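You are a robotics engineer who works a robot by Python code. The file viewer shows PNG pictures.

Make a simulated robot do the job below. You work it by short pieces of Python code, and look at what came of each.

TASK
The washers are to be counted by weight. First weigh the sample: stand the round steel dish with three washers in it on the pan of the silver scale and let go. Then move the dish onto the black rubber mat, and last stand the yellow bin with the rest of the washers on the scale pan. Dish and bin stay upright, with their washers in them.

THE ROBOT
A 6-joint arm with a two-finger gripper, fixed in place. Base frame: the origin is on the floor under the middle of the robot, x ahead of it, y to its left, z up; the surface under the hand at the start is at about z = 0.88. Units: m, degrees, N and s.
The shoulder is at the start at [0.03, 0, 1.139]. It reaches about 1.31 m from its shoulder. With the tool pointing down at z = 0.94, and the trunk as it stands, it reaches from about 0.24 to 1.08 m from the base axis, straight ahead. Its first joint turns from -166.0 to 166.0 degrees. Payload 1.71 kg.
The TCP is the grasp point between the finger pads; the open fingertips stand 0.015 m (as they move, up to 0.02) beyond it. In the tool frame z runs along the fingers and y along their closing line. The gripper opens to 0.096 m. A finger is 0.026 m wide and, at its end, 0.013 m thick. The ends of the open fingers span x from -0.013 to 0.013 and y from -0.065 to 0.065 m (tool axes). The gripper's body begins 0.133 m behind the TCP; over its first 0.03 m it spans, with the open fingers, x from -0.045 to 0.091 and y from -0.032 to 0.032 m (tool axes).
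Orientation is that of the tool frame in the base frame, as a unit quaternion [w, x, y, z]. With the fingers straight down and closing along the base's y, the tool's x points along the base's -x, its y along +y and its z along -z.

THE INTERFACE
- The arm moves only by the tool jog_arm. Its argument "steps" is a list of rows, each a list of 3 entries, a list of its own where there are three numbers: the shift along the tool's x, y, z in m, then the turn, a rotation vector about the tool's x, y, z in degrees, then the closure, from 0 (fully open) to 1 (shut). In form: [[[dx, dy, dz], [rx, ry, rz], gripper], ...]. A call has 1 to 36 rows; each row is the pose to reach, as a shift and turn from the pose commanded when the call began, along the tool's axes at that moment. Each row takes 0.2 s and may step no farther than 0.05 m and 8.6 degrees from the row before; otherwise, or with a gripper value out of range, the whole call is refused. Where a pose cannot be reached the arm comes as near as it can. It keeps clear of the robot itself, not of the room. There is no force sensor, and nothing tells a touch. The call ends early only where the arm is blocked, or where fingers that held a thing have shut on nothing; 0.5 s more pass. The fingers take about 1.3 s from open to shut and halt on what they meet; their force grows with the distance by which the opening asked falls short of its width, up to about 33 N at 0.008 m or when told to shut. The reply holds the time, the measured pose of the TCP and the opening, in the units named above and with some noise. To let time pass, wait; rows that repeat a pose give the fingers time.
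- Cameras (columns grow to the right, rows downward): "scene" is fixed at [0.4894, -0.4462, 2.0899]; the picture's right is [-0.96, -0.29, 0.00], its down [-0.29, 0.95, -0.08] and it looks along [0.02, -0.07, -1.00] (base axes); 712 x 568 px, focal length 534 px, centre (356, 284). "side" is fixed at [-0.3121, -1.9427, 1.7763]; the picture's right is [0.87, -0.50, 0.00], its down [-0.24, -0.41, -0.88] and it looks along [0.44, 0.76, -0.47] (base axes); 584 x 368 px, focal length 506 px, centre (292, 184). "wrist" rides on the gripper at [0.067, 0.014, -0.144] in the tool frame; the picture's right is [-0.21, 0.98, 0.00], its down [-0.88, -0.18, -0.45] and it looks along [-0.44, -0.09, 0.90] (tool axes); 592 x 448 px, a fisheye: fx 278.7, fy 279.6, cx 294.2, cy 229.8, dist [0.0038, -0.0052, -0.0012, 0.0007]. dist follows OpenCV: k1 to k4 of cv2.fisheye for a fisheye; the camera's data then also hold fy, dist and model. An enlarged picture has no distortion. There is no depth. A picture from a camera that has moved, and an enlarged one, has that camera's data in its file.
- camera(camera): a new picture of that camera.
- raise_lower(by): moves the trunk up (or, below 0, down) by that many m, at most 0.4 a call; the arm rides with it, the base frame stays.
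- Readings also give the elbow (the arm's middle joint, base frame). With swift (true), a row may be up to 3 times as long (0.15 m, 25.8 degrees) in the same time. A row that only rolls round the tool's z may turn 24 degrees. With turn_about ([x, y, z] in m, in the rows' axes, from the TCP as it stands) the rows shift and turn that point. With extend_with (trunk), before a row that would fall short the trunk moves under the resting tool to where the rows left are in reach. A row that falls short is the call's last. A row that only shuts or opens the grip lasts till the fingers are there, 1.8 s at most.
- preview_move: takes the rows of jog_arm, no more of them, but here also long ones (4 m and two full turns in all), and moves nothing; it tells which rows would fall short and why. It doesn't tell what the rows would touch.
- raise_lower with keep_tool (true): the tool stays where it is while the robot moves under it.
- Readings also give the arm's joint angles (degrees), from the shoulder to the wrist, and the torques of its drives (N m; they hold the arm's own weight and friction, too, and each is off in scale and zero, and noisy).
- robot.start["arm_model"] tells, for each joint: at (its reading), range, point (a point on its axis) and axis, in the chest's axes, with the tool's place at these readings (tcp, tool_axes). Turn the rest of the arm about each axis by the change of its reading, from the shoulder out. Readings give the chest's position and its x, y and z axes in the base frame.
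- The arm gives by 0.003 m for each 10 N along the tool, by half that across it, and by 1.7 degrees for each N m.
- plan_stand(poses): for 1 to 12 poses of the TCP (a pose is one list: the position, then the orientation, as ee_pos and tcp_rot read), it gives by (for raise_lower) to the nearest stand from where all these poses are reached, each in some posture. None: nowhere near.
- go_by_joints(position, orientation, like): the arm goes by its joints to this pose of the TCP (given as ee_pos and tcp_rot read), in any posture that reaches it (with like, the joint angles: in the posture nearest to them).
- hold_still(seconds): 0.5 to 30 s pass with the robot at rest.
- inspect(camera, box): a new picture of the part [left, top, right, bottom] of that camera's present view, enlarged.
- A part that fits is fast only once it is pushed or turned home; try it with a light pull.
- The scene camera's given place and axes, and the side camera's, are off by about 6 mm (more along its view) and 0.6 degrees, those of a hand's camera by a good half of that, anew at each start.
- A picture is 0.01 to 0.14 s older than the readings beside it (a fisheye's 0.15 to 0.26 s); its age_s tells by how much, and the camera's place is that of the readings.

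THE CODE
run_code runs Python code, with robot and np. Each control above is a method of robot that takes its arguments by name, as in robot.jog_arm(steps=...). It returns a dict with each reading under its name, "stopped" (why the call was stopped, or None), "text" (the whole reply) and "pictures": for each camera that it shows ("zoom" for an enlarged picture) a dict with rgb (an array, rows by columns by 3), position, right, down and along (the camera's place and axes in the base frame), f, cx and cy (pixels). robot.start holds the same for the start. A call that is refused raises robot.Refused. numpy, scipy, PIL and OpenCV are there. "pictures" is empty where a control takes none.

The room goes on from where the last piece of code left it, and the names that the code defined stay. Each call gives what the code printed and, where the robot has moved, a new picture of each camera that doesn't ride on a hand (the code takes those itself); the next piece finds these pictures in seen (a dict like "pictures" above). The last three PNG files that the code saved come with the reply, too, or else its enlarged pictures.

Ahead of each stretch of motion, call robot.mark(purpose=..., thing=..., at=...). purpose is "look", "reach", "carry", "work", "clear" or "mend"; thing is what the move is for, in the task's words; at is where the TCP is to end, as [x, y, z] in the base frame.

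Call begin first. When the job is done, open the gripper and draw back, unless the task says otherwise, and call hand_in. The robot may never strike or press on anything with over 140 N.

Request:
begin()

```text
The code runs in /workdir/runs/start0.
time_s: 0.0
ee_pos: [0.6018, -0.0876, 1.1686]
tcp_rot: [-0.001, 0.001, 1.0, 0.0]
grip_width: 0.0962
joint angles: [9.0, 5.1, 0.0, 116.6, 0.1, 89.2, -9.0]
joint torques: [0.28, -19.19, -1.71, -17.6, -0.21, 0.31, -0.15]
elbow: [0.0724, -0.0069, 1.6367]
trunk travel left (down, up): [-0.306, 0.084]
chest position: [0.0173, 0.0011, 1.1377]
chest axes: [[0.9999, -0.0004, -0.0157], [0.0004, 1.0, 0.0], [0.0157, 0.0, 0.9999]]
at 0 s; pictures: scene, side
```

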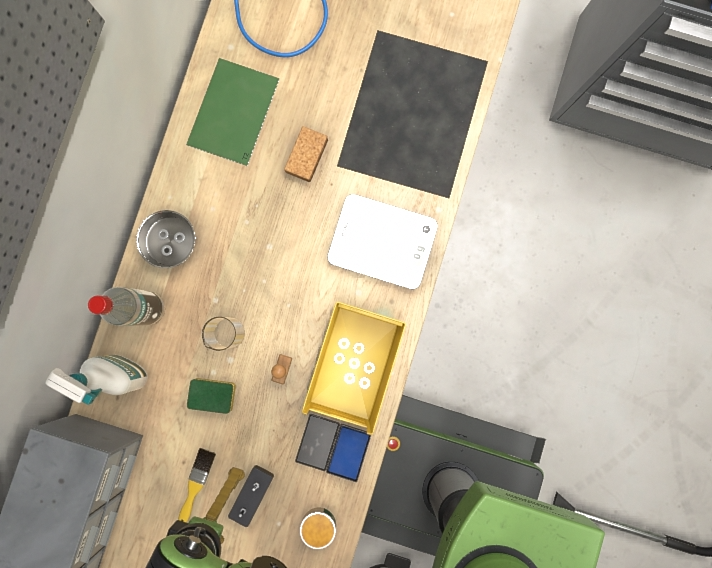

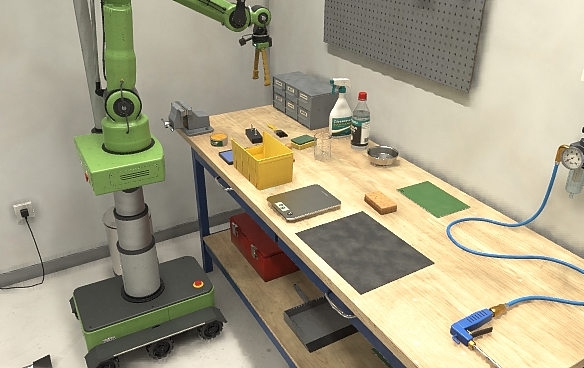

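```python
from PIL import Image
import cv2
print({k:v for k,v in robot.start.items() if k not in('pictures',)})
for k,p in robot.start['pictures'].items():
    print(k,{a:b for a,b in p.items() if a!='rgb'})
z1=robot.inspect(camera='scene',box=[120,195,215,285])
z2=robot.inspect(camera='scene',box=[280,285,430,450])
z3=robot.inspect(camera='scene',box=[315,180,450,300])
print({a:b for a,b in z1['pictures']['zoom'].items() if a!='rgb'}, z1['pictures']['zoom']['rgb'].shape)
```

```text
{'stopped': None, 'text': 'time_s: 0.0\nee_pos: [0.6018, -0.0876, 1.1686]\ntcp_rot: [-0.001, 0.001, 1.0, 0.0]\ngrip_width: 0.0962\njoint angles: [9.0, 5.1, 0.0, 116.6, 0.1, 89.2, -9.0]\njoint torques: [0.28, -19.19, -1.71, -17.6, -0.21, 0.31, -0.15]\nelbow: [0.0724, -0.0069, 1.6367]\ntrunk travel left (down, up): [-0.306, 0.084]\nchest position: [0.0173, 0.0011, 1.1377]\nchest axes: [[0.9999, -0.0004, -0.0157], [0.0004, 1.0, 0.0], [0.0157, 0.0, 0.9999]]', 'time_s': 0.0, 'ee_pos': [0.6018, -0.0876, 1.1686], 'tcp_rot': [-0.001, 0.001, 1.0, 0.0], 'grip_width': 0.0962, 'joint angles': [9.0, 5.1, 0.0, 116.6, 0.1, 89.2, -9.0], 'joint torques': [0.28, -19.19, -1.71, -17.6, -0.21, 0.31, -0.15], 'elbow': [0.0724, -0.0069, 1.6367], 'trunk travel left (down, up)': [-0.306, 0.084], 'chest position': [0.0173, 0.0011, 1.1377], 'chest axes': [[0.9999, -0.0004, -0.0157], [0.0004, 1.0, 0.0], [0.0157, 0.0, 0.9999]], 'arm_model': {'at': [8.98, 5.12, 0.0, 116.55, 0.11, 89.17, -8.95], 'range': [[-164.0, 164.0], [-52.0, 84.0], [0.0, 0.0], [28.0, 167.0], [-164.0, 164.0], [-115.0, 115.0], [-172.0, 172.0]], 'point': [[0.0149, 0.0, -0.1774], [0.0122, 0.0, 0.0006], [0.023, -0.0021, 0.15], [0.0484, -0.007, 0.4984], [0.4587, -0.0713, 0.2989], [0.5575, -0.0869, 0.3004], [0.5594, -0.0869, 0.2354]], 'axis': [[0.0157, 0.0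, -0.9999], [0.0, 0.0, 0.0], [0.0, 0.0, 0.0], [0.0, 0.0, 0.0], [0.9876, -0.1561, 0.0155], [0.1561, 0.9877, 0.0044], [0.0302, -0.0003, -0.9996]], 'slides': [False, False, False, False, False, False, False], 'tcp': [0.5651, -0.087, 0.0485], 'tool_axes': [[-0.9996, 0.0005, -0.0302], [0.0005, 1.0, -0.0003], [0.0302, -0.0003, -0.9996]]}}
scene {'position': array([ 0.4894, -0.4462,  2.0899]), 'right': array([-0.9576, -0.2883,  0.    ]), 'down': array([-0.2874,  0.9546, -0.0784]), 'along': array([ 0.0226, -0.075 , -0.9969]), 'f': 534.2, 'cx': 356.0, 'cy': 284.0, 'age_s': 0.112}
wrist {'position': array([ 0.5341, -0.0736,  1.3116]), 'right': array([ 2.067e-01,  9.784e-01, -3.000e-04]), 'down': array([ 0.876 , -0.1849,  0.4455]), 'along': array([ 0.4358, -0.0924, -0.8953]), 'f': 278.7, 'cx': 294.2, 'cy': 229.8, 'fy': 279.6, 'dist': array([ 0.0038, -0.0052, -0.0012,  0.0007]), 'model': 'fisheye', 'age_s': 0.201}
side {'position': array([-0.3121, -1.9427,  1.7763]), 'right': array([ 0.8666, -0.4989,  0.    ]), 'down': array([-0.2356, -0.4093, -0.8815]), 'along': array([ 0.4398,  0.7639, -0.4723]), 'f': 505.5, 'cx': 292.0, 'cy': 184.0, 'age_s': 0.096}
{'position': array([ 0.4894, -0.4462,  2.0899]), 'right': array([-0.9576, -0.2883,  0.    ]), 'down': array([-0.2874,  0.9546, -0.0784]), 'along': array([ 0.0226, -0.075 , -0.9969]), 'f': 3371.7, 'cx': 1545.6, 'cy': 561.7, 'age_s': 0.112} (568, 712, 3)
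at 0 s; pictures: 002_zoom.png, 003_zoom.png, 004_zoom.png
```

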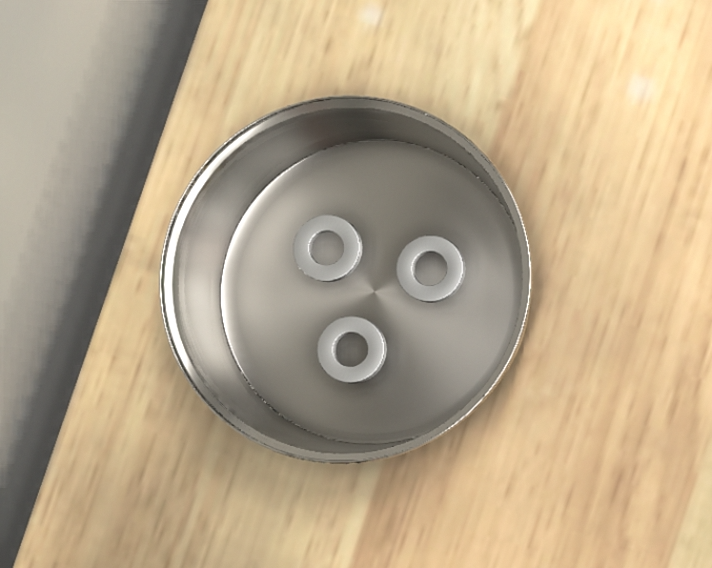

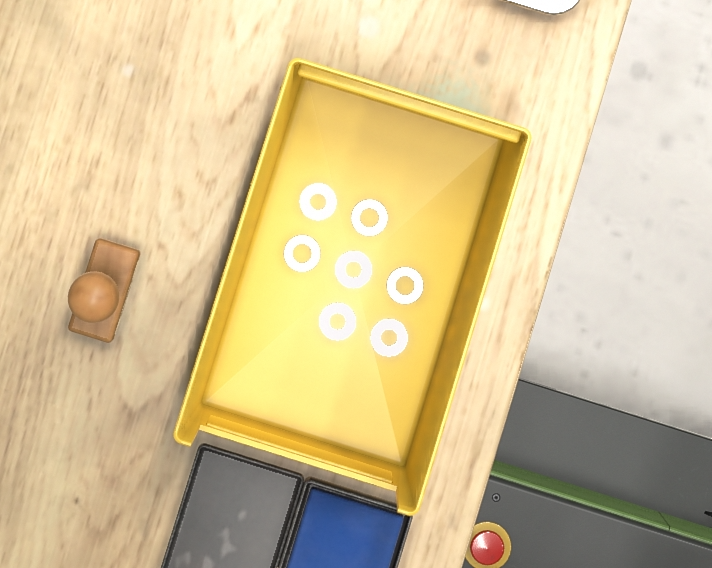

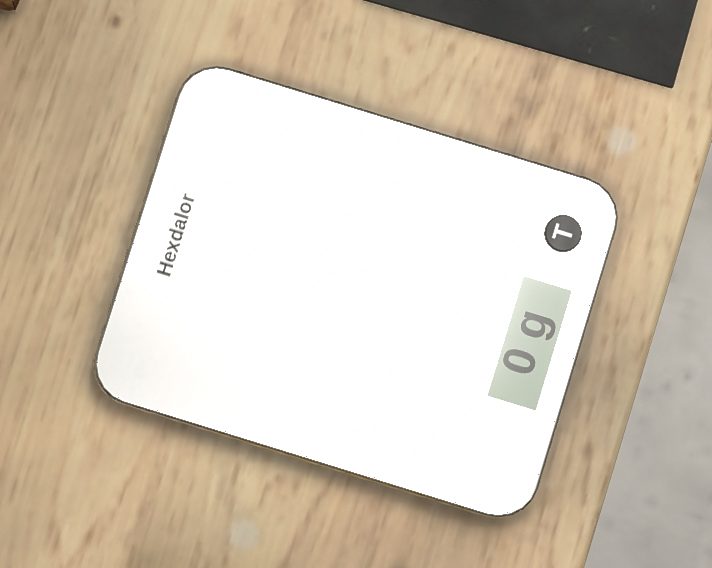

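```python
s1=robot.inspect(camera='side',box=[355,135,415,175])
s2=robot.inspect(camera='side',box=[210,125,320,195])
s3=robot.inspect(camera='side',box=[255,170,355,233])
Z={n:r['pictures']['zoom'] for n,r in dict(z1=z1,z2=z2,z3=z3,s1=s1,s2=s2,s3=s3).items()}
for n in ['s1','s2','s3']:
    im=Image.fromarray(Z[n]['rgb']); im.resize((im.width*2,im.height*2),Image.LANCZOS).save(n+'.png')
```

```text
at 0 s; pictures: s1.png, s2.png, s3.png
```

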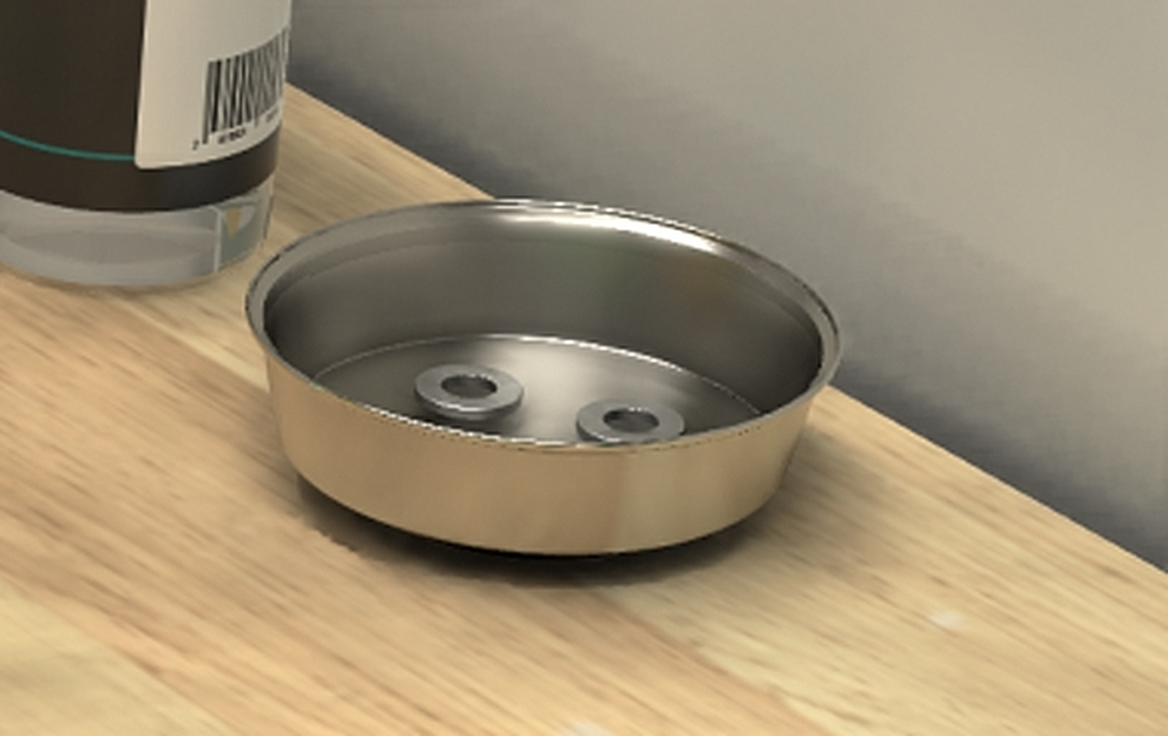

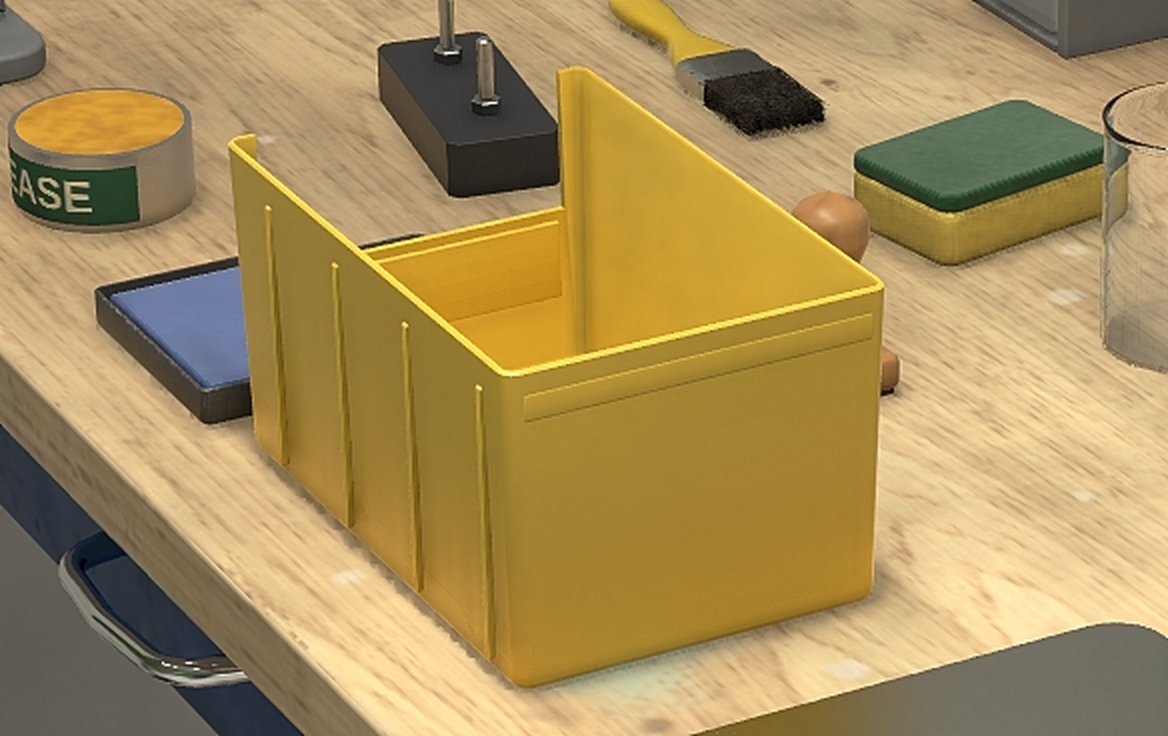

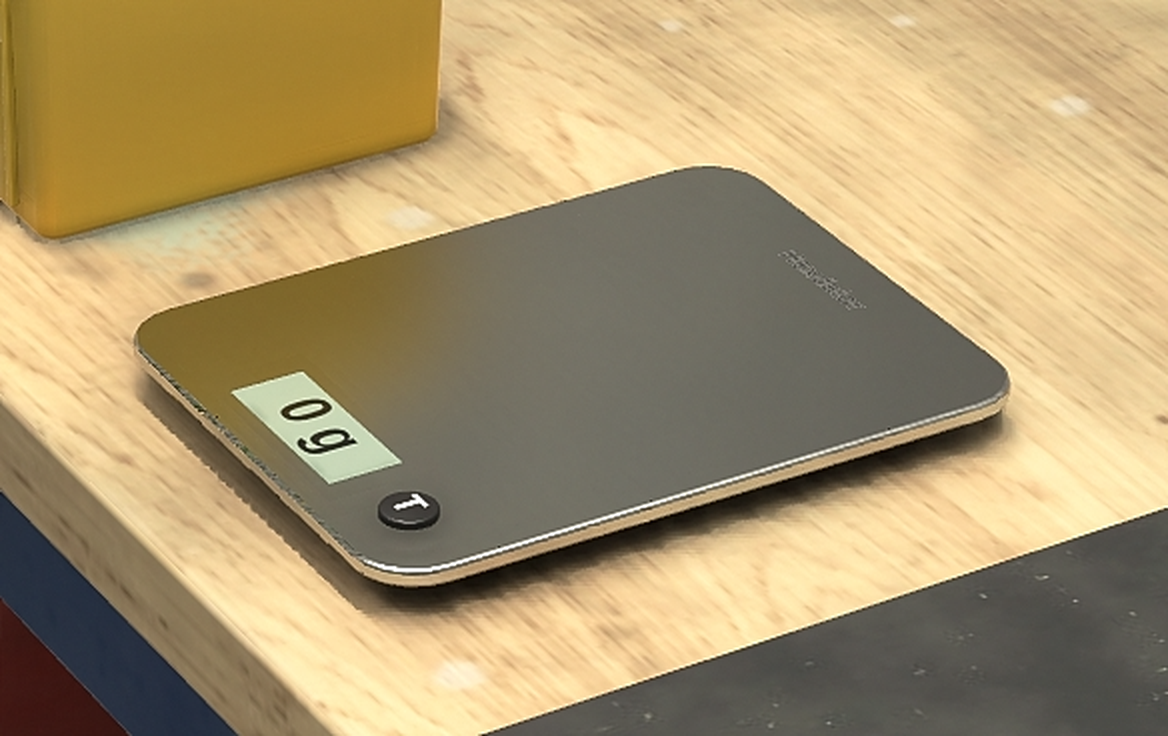

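```python
def ray(p,u,v):
    if p.get('model')=='fisheye':
        K=np.array([[p['f'],0,p['cx']],[0,p['fy'],p['cy']],[0,0,1]])
        x,y=cv2.fisheye.undistortPoints(np.array([[[u,v]]],float),K,np.array(p['dist']))[0,0]
    else:
        x,y=(u-p['cx'])/p['f'],(v-p['cy'])/p.get('fy',p['f'])
    d=np.array(p['right'])*x+np.array(p['down'])*y+np.array(p['along'])
    return np.array(p['position']),d/np.linalg.norm(d)
def onz(p,u,v,z):
    o,d=ray(p,u,v); return o+d*(z-o[2])/d[2]
def tri(*obs):
    A=np.zeros((3,3));b=np.zeros(3);rs=[]
    for p,u,v in obs:
        o,d=ray(p,u,v);M=np.eye(3)-np.outer(d,d);A+=M;b+=M@o;rs.append((o,M))
    x=np.linalg.solve(A,b)
    return x,[float(np.linalg.norm(M@(x-o))) for o,M in rs]
def proj(p,X):
    X=np.atleast_2d(X)-np.array(p['position'])
    c=np.stack([X@p['right'],X@p['down'],X@p['along']],1)
    if p.get('model')=='fisheye':
        r=np.hypot(c[:,0],c[:,1]);th=np.arctan2(r,c[:,2]);k=p['dist']
        td=th*(1+k[0]*th**2+k[1]*th**4+k[2]*th**6+k[3]*th**8)
        return np.stack([p['cx']+p['f']*td*c[:,0]/r,p['cy']+p['fy']*td*c[:,1]/r],1)
    return np.stack([p['cx']+p['f']*c[:,0]/c[:,2],p['cy']+p.get('fy',p['f'])*c[:,1]/c[:,2]],1)
np.set_printoptions(precision=4,suppress=True)
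S=robot.start['pictures']
print('T',tri((Z['z3'],563,233),(Z['s3'],409/2,506/2)))
print('disp',tri((Z['z3'],524,278),(Z['s3'],402/2,463/2)),tri((Z['z3'],571,291),(Z['s3'],330/2,483/2)),tri((Z['z3'],536,409),(Z['s3'],232/2,391/2)),tri((Z['z3'],488,395),(Z['s3'],303/2,372/2)))
print('bin top corners')
print(tri((Z['z2'],294,61),(Z['s2'],882/2,282/2)))
print(tri((Z['z2'],531,131),(Z['s2'],506/2,376/2)))
print(tri((Z['z2'],415,513),(Z['s2'],230/2,140/2)))
print(tri((Z['z2'],176,439),(Z['s2'],580/2,67/2)))
print('washers in dish')
for a in [(328,247),(430,268),(351,349)]:
  for b in [(469/2,387/2),(630/2,420/2)]:
    print(a,b,tri((Z['z1'],*a),(Z['s1'],*b)))
print('mat')
for a,b in [((378,31),(434,263)),((487,61),(361,293)),((449,197),(296,235)),((338,166),(362,211))]:
    print(tri((S['scene'],*a),(S['side'],*b)))
im=Image.fromarray(S['wrist']['rgb']); im.resize((im.width*2,im.height*2),Image.LANCZOS).save('w.png')
```

```text
T (array([ 0.3987, -0.6991,  0.8986]), [0.0020810625847222527, 0.0020810625847224084])
disp (array([ 0.4105, -0.6737,  0.8959]), [0.0017585959734940679, 0.0017585959734940427]) (array([ 0.387 , -0.6739,  0.8964]), [0.002102274606205426, 0.002102274606205153]) (array([ 0.3871, -0.6147,  0.8968]), [0.002244298946842592, 0.002244298946842534]) (array([ 0.4109, -0.6146,  0.8964]), [0.002146552524609208, 0.002146552524609137])
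bin top corners
(array([ 0.5383, -0.4793,  1.0037]), [0.0019166287324368255, 0.0019166287324367415])
(array([ 0.392 , -0.48  ,  1.0022]), [0.0024178108101056655, 0.0024178108101058095])
(array([ 0.3939, -0.2481,  1.0023]), [0.002822024029893632, 0.0028220240298937257])
(array([ 0.5394, -0.2485,  1.0022]), [0.0027648141508375725, 0.002764814150837564])
washers in dish
(328, 247) (234.5, 193.5) (array([ 0.9423, -0.5081,  0.9106]), [0.019127729174561712, 0.019127729174561597])
(328, 247) (315.0, 210.0) (array([ 0.9631, -0.5168,  0.8958]), [0.003490199525107115, 0.003490199525107702])
(430, 268) (234.5, 193.5) (array([ 0.9169, -0.518 ,  0.9156]), [0.005155081963882326, 0.005155081963882516])
(430, 268) (315.0, 210.0) (array([ 0.9364, -0.5271,  0.9019]), [0.010526744027264244, 0.01052674402726428])
(351, 349) (234.5, 193.5) (array([ 0.9438, -0.4843,  0.8951]), [0.003501130607285545, 0.0035011306072854093])
(351, 349) (315.0, 210.0) (array([ 0.9641, -0.4931,  0.8809]), [0.01257481351622592, 0.012574813516225618])
mat
(array([ 0.6377, -1.1228,  0.8824]), [0.002174734216402886, 0.0021747342164031274])
(array([ 0.3726, -1.1254,  0.8846]), [0.0017922134289044002, 0.00179221342890454])
(array([ 0.3677, -0.7913,  0.8765]), [0.0019620720582014983, 0.001962072058201452])
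(array([ 0.6328, -0.785 ,  0.8824]), [0.0028500316644976408, 0.0028500316644973407])
at 0 s; pictures: w.png
```

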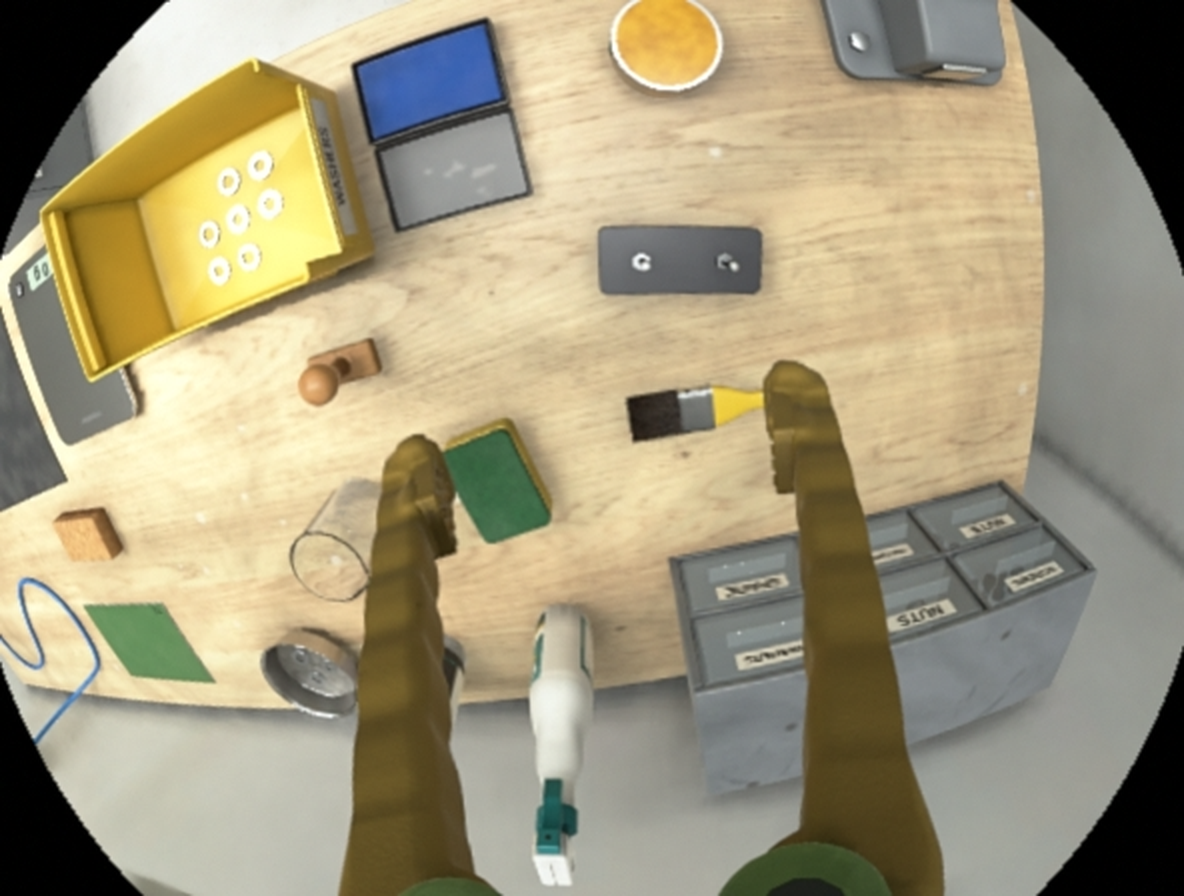

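```python
from scipy.optimize import least_squares
from scipy.spatial.transform import Rotation as Rot, Slerp
def circ(c,r,n=720):
    t=np.linspace(0,2*np.pi,n); return np.stack([c[0]+r*np.cos(t),c[1]+r*np.sin(t),np.full(n,c[2])],1)
def fitc(p,pts,z):
    P=np.array([onz(p,u,v,z) for u,v in pts])[:,:2]
    r=least_squares(lambda x:np.hypot(*(P-x[:2]).T)-x[2],[*P.mean(0),.05]);return r.x,np.abs(r.fun).max()
rimS=[(160,285),(533,275),(347,96),(345,464)]
rimD=np.array([(245,305),(843,345),(540,198),(560,450),(350,402),(760,420),(350,220),(750,245)])/2
for z in [.91,.915,.92,.925,.93]:
    print(z,fitc(Z['z1'],rimS,z),fitc(Z['s1'],rimD,z))
flS=[(221,295),(375,139),(370,443),(270,183),(270,404),(480,183)]
flD=np.array([(315,378),(400,345),(520,334),(640,352),(758,410)])/2
for z in [.885,.89,.895,.9]:
    print(z,fitc(Z['z1'],flS,z),fitc(Z['s1'],flD,z))
a=robot.inspect(camera='side',box=[215,10,315,95])
b=robot.inspect(camera='scene',box=[150,450,290,568])
c=robot.inspect(camera='wrist',box=[150,120,450,340])
Z['gs']=a['pictures']['zoom'];Z['gt']=b['pictures']['zoom'];Z['gw']=c['pictures']['zoom']
for n in ['gs','gt','gw']:
    im=Image.fromarray(Z[n]['rgb']); im.resize((im.width*2,im.height*2),Image.LANCZOS).save(n+'.png')
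```

```text
0.91 (array([ 0.9508, -0.5087,  0.0658]), np.float64(0.00010651949028996077)) (array([ 0.9553, -0.4893,  0.0663]), np.float64(0.0019023916782513611))
0.915 (array([ 0.9488, -0.5084,  0.0655]), np.float64(0.00010606809827988506)) (array([ 0.948 , -0.4976,  0.066 ]), np.float64(0.0018914116962175515))
0.92 (array([ 0.9468, -0.5082,  0.0652]), np.float64(0.00010561670630009068)) (array([ 0.9407, -0.506 ,  0.0656]), np.float64(0.0018804317142618182))
0.925 (array([ 0.9449, -0.5079,  0.0649]), np.float64(0.00010516531421275732)) (array([ 0.9334, -0.5144,  0.0652]), np.float64(0.0018694517329232302))
0.93 (array([ 0.9429, -0.5076,  0.0647]), np.float64(0.00010471392226331366)) (array([ 0.9261, -0.5228,  0.0648]), np.float64(0.00185847175094489))
0.885 (array([ 0.9501, -0.5088,  0.0549]), np.float64(0.0005257892391853369)) (array([ 0.9505, -0.4952,  0.0541]), np.float64(0.0005800434070464405))
0.89 (array([ 0.9482, -0.5085,  0.0547]), np.float64(0.0005236073599829832)) (array([ 0.9434, -0.5033,  0.0538]), np.float64(0.0005767894890659833))
0.895 (array([ 0.9463, -0.5083,  0.0544]), np.float64(0.0005214254808740826)) (array([ 0.9363, -0.5114,  0.0535]), np.float64(0.0005735355713085005))
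0.9 (array([ 0.9444, -0.508 ,  0.0542]), np.float64(0.0005192436016753441)) (array([ 0.9293, -0.5196,  0.0532]), np.float64(0.000570281653289692))
at 0 s; pictures: gs.png, gt.png, gw.png
```

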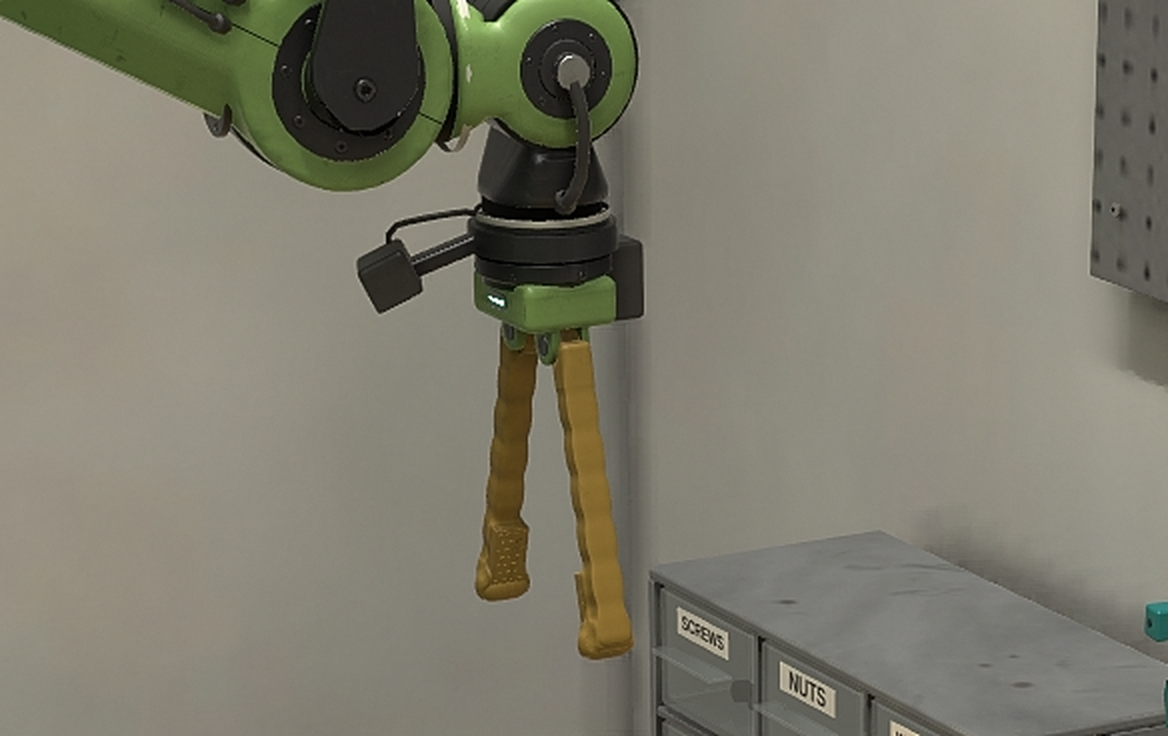

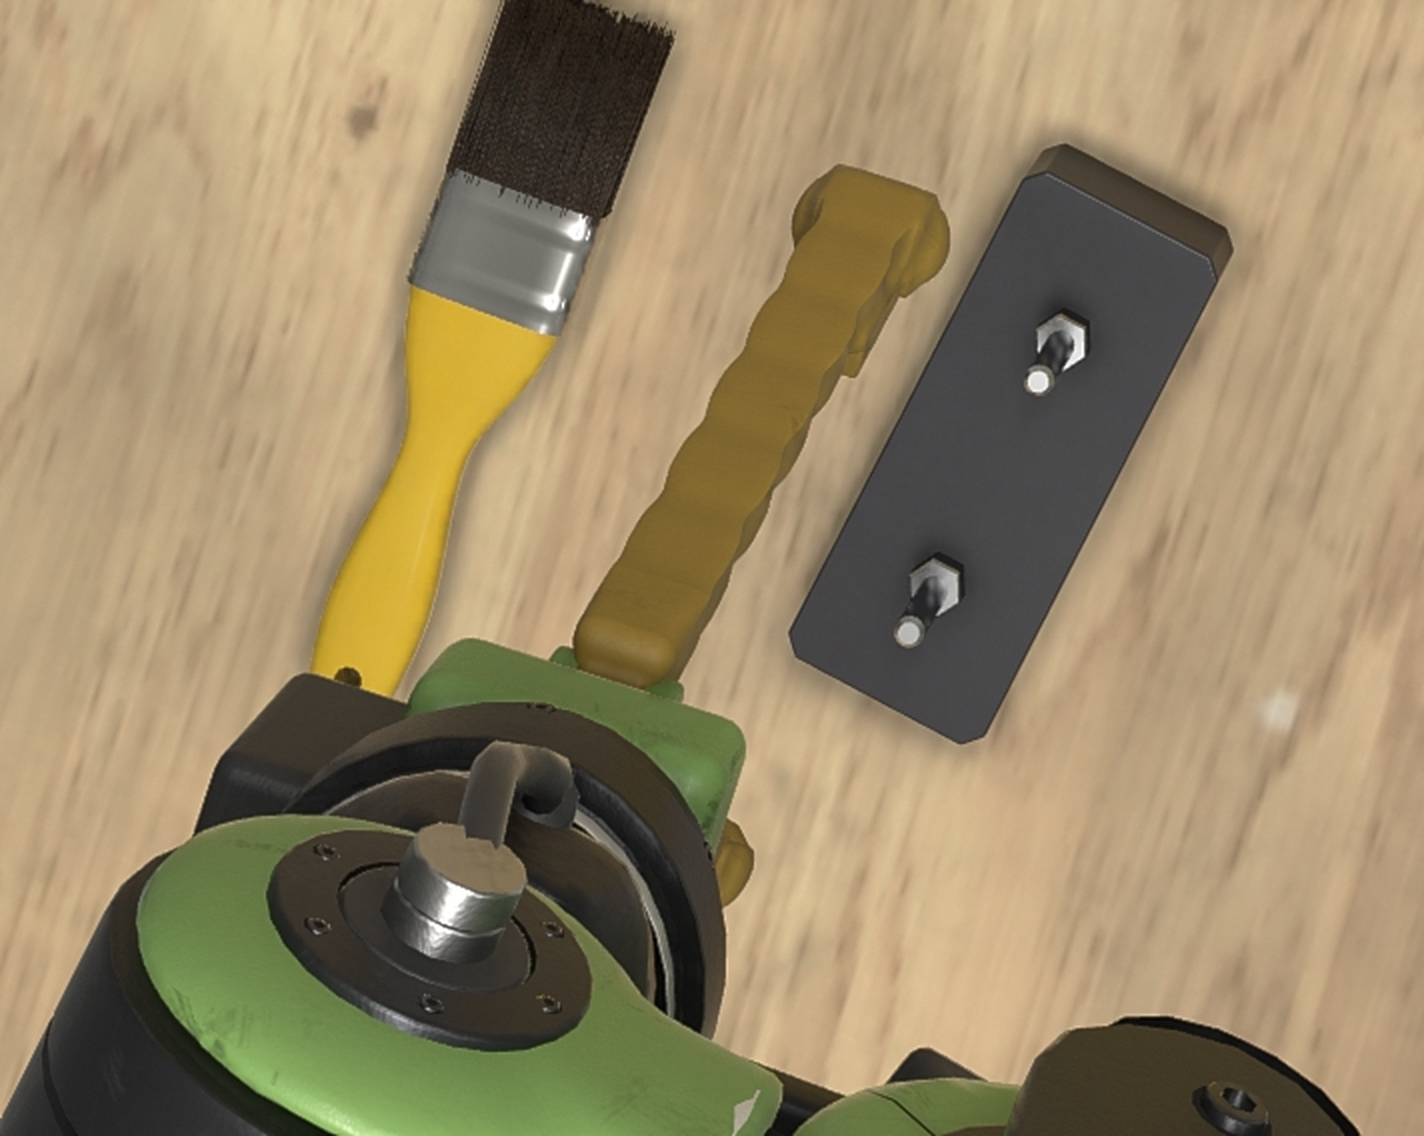

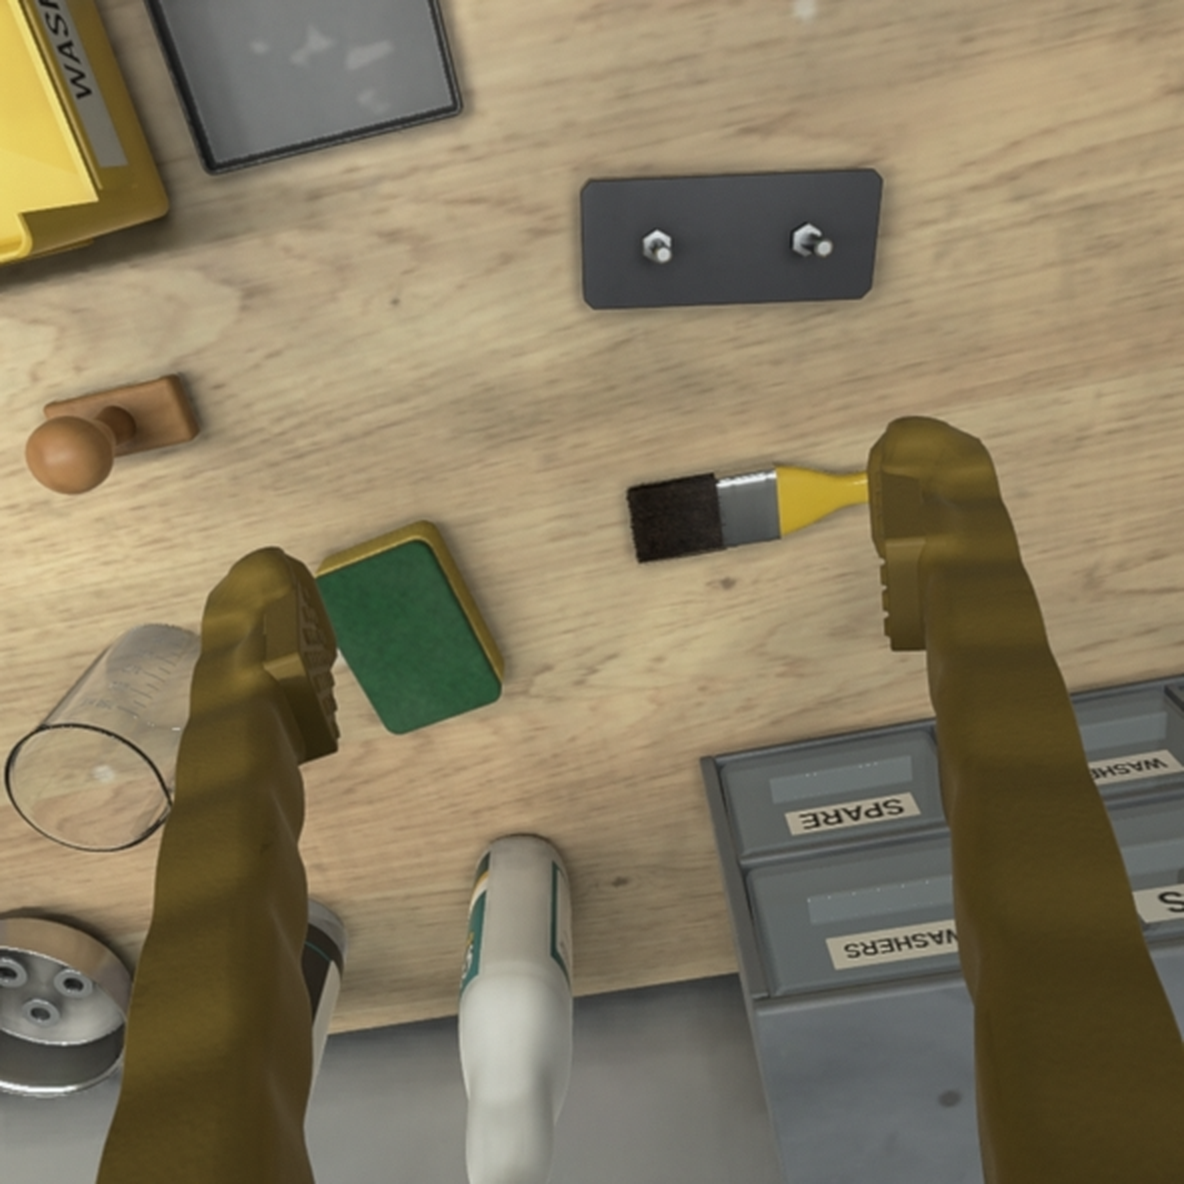

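```python
W0=S['wrist']
print(tri((Z['gw'],331,127),(Z['gt'],519,190.5)),tri((Z['s2'],242,19),(Z['gt'],519,190.5)))
print(tri((Z['gw'],411.5,123.5),(Z['gt'],454.5,316)))
print('knot',tri((Z['gw'],727/2,583/2),(Z['gt'],363/2,118/2)),onz(Z['gw'],727/2,583/2,.88),onz(Z['gt'],363/2,118/2,.88))
for (u,v) in [(42,212),(90,379),(253,60),(308,281)]:
    print(onz(W0,u/2,v/2,1.0025))
for a,b in [((73,984),(430,268)),((42,1013),(328,247)),((5,972),(351,349))]:
    print(onz(Z['gw'],a[0]/2,a[1]/2,.894),onz(Z['z1'],*b,.894))
print('fingers',proj(Z['gs'],[[0.6018,-0.0876-.058,1.1536],[0.6018,-0.0876+.058,1.1536]])*2,proj(Z['gt'],[[0.6018,-0.0876-.065,1.156]])*2)
print('bottle top',tri((S['scene'],98,305),(S['side'],362,94)))
print('spray top',tri((S['scene'],66,385),(S['side'],340,80)))
print('beaker top',tri((S['scene'],219,334),(S['side'],323,136)))
print('cork',tri((S['scene'],306,153),(S['side'],380,200)))
```

```text
(array([ 0.5953, -0.0417,  0.8912]), [0.005065361590209501, 0.005065361590209554]) (array([ 0.5931, -0.0538,  0.9352]), [0.0036219189790354877, 0.0036219189790357236])
(array([0.6132, 0.0381, 0.8415]), [0.0037130664338131266, 0.0037130664338131092])
knot (array([ 0.7795, -0.0318,  0.8343]), [0.0017018716834289241, 0.001701871683428955]) [ 0.7572 -0.0347  0.88  ] [ 0.7678 -0.0483  0.88  ]
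[ 0.3869 -0.4771  1.0025]
[ 0.5332 -0.4776  1.0025]
[ 0.3854 -0.2456  1.0025]
[ 0.5339 -0.2447  1.0025]
[ 0.9455 -0.4781  0.894 ] [ 0.9296 -0.522   0.894 ]
[ 0.966  -0.5093  0.894 ] [ 0.967  -0.5187  0.894 ]
[ 0.9267 -0.5153  0.894 ] [ 0.9475 -0.4861  0.894 ]
fingers [[596.5063 656.1085]
 [488.1742 594.7075]] [[936.2821 214.0555]]
bottle top (array([ 0.9446, -0.3457,  1.1208]), [0.004108869094066226, 0.004108869094065968])
spray top (array([ 0.9394, -0.198 ,  1.143 ]), [0.00709350814081902, 0.007093508140818956])
beaker top (array([ 0.7557, -0.3469,  0.973 ]), [0.0023442004672175336, 0.002344200467217652])
cork (array([ 0.7079, -0.7861,  0.9049]), [0.0034217581623329223, 0.003421758162332997])
at 0 s; pictures: none, as the robot has not moved
```

```python
def q2R(q): return Rot.from_quat([q[1],q[2],q[3],q[0]])
def R2q(R): x,y,z,w=R.as_quat(); return [w,x,y,z]
cmd={'p':np.array(robot.start['ee_pos']),'R':q2R(robot.start['tcp_rot']),'g':0.0}
R0=q2R([0,0,1,0])
def ori(yaw,lean=0):
    # lean>0: top of the hand leans toward tool +y
    return Rot.from_euler('z',yaw,degrees=True)*R0*Rot.from_euler('x',lean,degrees=True)
def plan(wps,blend=0.05,vmax=0.042,acc=0.012,dec=0.008,wmax=6.5):
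    P=[cmd['p']]+[np.array(w[0],float) for w in wps];Rs=[cmd['R']]+[w[1] for w in wps];G=[cmd['g']]+[w[2] for w in wps]
    V=[np.r_[p,(cmd['R'].inv()*R).as_rotvec(),g] for p,R,g in zip(P,Rs,G)]
    pts=[V[0]]
    for i in range(1,len(V)):
        if i==len(V)-1:
            pts+=list(np.linspace(pts[-1],V[i],60)[1:]);break
        l0=np.linalg.norm(P[i]-P[i-1]);l1=np.linalg.norm(P[i+1]-P[i])
        a=V[i]+(V[i-1]-V[i])*min(.5,blend/l0);b=V[i]+(V[i+1]-V[i])*min(.5,blend/l1)
        pts+=list(np.linspace(pts[-1],a,60)[1:])
        pts+=[(1-t)**2*a+2*t*(1-t)*V[i]+t*t*b for t in np.linspace(0,1,60)[1:]]
    pts=np.array(pts);d=np.diff(pts,axis=0)
    ds=np.maximum(np.linalg.norm(d[:,:3],axis=1),np.degrees(np.linalg.norm(d[:,3:6],axis=1))/wmax*vmax)+1e-9
    s=np.r_[0,np.cumsum(ds)];L=s[-1]
    for n in range(2,200):
        k=np.arange(n);v=np.minimum(np.minimum((k+.6)*acc,(n-k-.5)*dec),vmax)
        if v.sum()>=L:break
    sk=np.cumsum(v)*L/v.sum()
    out=np.stack([np.interp(sk,s,pts[:,j]) for j in range(7)],1)
    rows=[[cmd['R'].inv().apply(o[:3]-cmd['p']).tolist(),np.degrees(o[3:6]).tolist(),float(np.clip(o[6],0,1))] for o in out]
    return rows,out
def run(rows):
    r=robot.jog_arm(steps=rows)
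    cmd['p']=cmd['p']+cmd['R'].apply(rows[-1][0]);cmd['R']=cmd['R']*Rot.from_rotvec(np.radians(rows[-1][1]));cmd['g']=rows[-1][2]
    print(r['text']);print('stopped',r['stopped'],'cmd',cmd['p'],'err',np.array(r['ee_pos'])-cmd['p'],np.degrees((cmd['R'].inv()*q2R(r['tcp_rot'])).as_rotvec()))
    return r
def save(p,n,k=2):
    im=Image.fromarray(p['rgb']); im.resize((int(im.width*k),int(im.height*k)),Image.LANCZOS).save(n+'.png')
Rd=ori(62,17);print(Rd.as_matrix())
dc=np.array([.940,-.502]);u=np.array([np.cos(np.radians(152)),np.sin(np.radians(152))])
gp=np.r_[dc+u*.0615,.914];pre=gp-Rd.apply([0,0,.07]);print(gp,pre)
rows,out=plan([(gp-Rd.apply([0,0,.17]),Rd,.55),(pre,Rd,.58)],blend=.08)
print(len(rows));print(out[:,:3])
print(robot.preview_move(steps=rows)['text'])
print(robot.plan_stand(poses=[[*gp,*R2q(Rd)],[.452,-.613,.933,*R2q(Rd)],[.442,-.912,.917,*R2q(Rd)],[.388,-.365,.975,*R2q(ori(90))],[.43,-.64,.995,*R2q(ori(90))],[.533,-.365,.975,*R2q(ori(90))]])['text'])
```

```text
[[-0.4695 -0.8444  0.2581]
 [-0.8829  0.449  -0.1373]
 [ 0.     -0.2924 -0.9563]]
[ 0.8857 -0.4731  0.914 ] [ 0.8676 -0.4635  0.9809]
17
[[ 0.6057 -0.0934  1.1671]
 [ 0.616  -0.109   1.1632]
 [ 0.6327 -0.1343  1.1567]
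 [ 0.6553 -0.1683  1.1481]
 [ 0.6778 -0.2023  1.1395]
 [ 0.7004 -0.2363  1.1308]
 [ 0.7229 -0.2703  1.1222]
 [ 0.7454 -0.3044  1.1135]
 [ 0.768  -0.3384  1.1049]
 [ 0.7905 -0.3724  1.0962]
 [ 0.8131 -0.406   1.0862]
 [ 0.835  -0.4362  1.0679]
 [ 0.8506 -0.4537  1.0413]
 [ 0.8584 -0.4586  1.0151]
 [ 0.8635 -0.4613  0.9961]
 [ 0.8666 -0.463   0.9847]
 [ 0.8676 -0.4635  0.9809]]
every row is in reach
by: 0.0
at 0 s; pictures: scene, side
```

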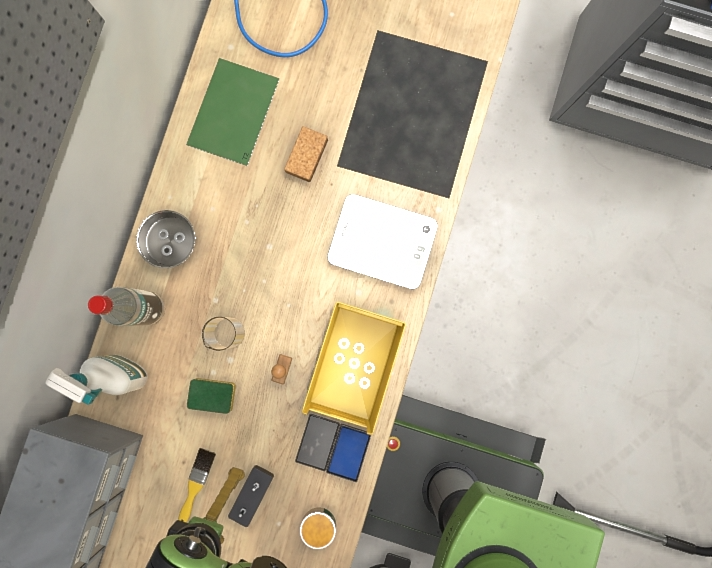

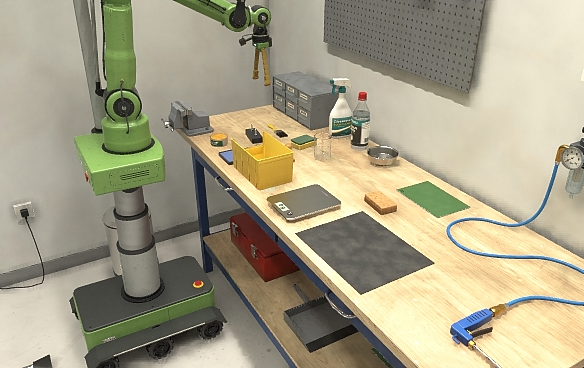

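```python
robot.mark(purpose='reach',thing='round steel dish',at=gp.tolist())
r=run(rows)
W1=robot.camera(camera='wrist')['pictures']['wrist'];save(W1,'w1')
c=proj(W1,[*dc,.91])[0];print(c)
Z['w1']=robot.inspect(camera='wrist',box=[int(c[0]-110),int(c[1]-120),int(c[0]+130),int(c[1]+120)])['pictures']['zoom'];save(Z['w1'],'w1z')
Z['s4']=robot.inspect(camera='side',box=[330,115,420,172])['pictures']['zoom'];save(Z['s4'],'s4')
```

```text
time_s: 4.5
ee_pos: [0.867, -0.4616, 0.9833]
tcp_rot: [0.075, -0.51, 0.847, -0.128]
grip_width: 0.0422
joint angles: [29.6, 47.8, 0.0, 121.0, 0.9, 72.1, -91.8]
joint torques: [0.88, -40.09, -1.46, -16.84, -0.19, -0.3, -0.17]
elbow: [0.3503, -0.1816, 1.4733]
joints allow a turn about the tool's z of: [260.0, -80.0]
trunk travel left (down, up): [-0.306, 0.084]
chest position: [0.0172, 0.0012, 1.1378]
chest axes: [[0.9999, -0.0002, -0.0155], [0.0002, 1.0, -0.0001], [0.0155, 0.0001, 0.9999]]
stopped None cmd [ 0.8676 -0.4635  0.9809] err [-0.0006  0.0019  0.0024] [ 0.0663  0.1701 -0.1318]
[232.1082 193.3159]
at 5 s; pictures: scene, side, w1.png, w1z.png, s4.png
```

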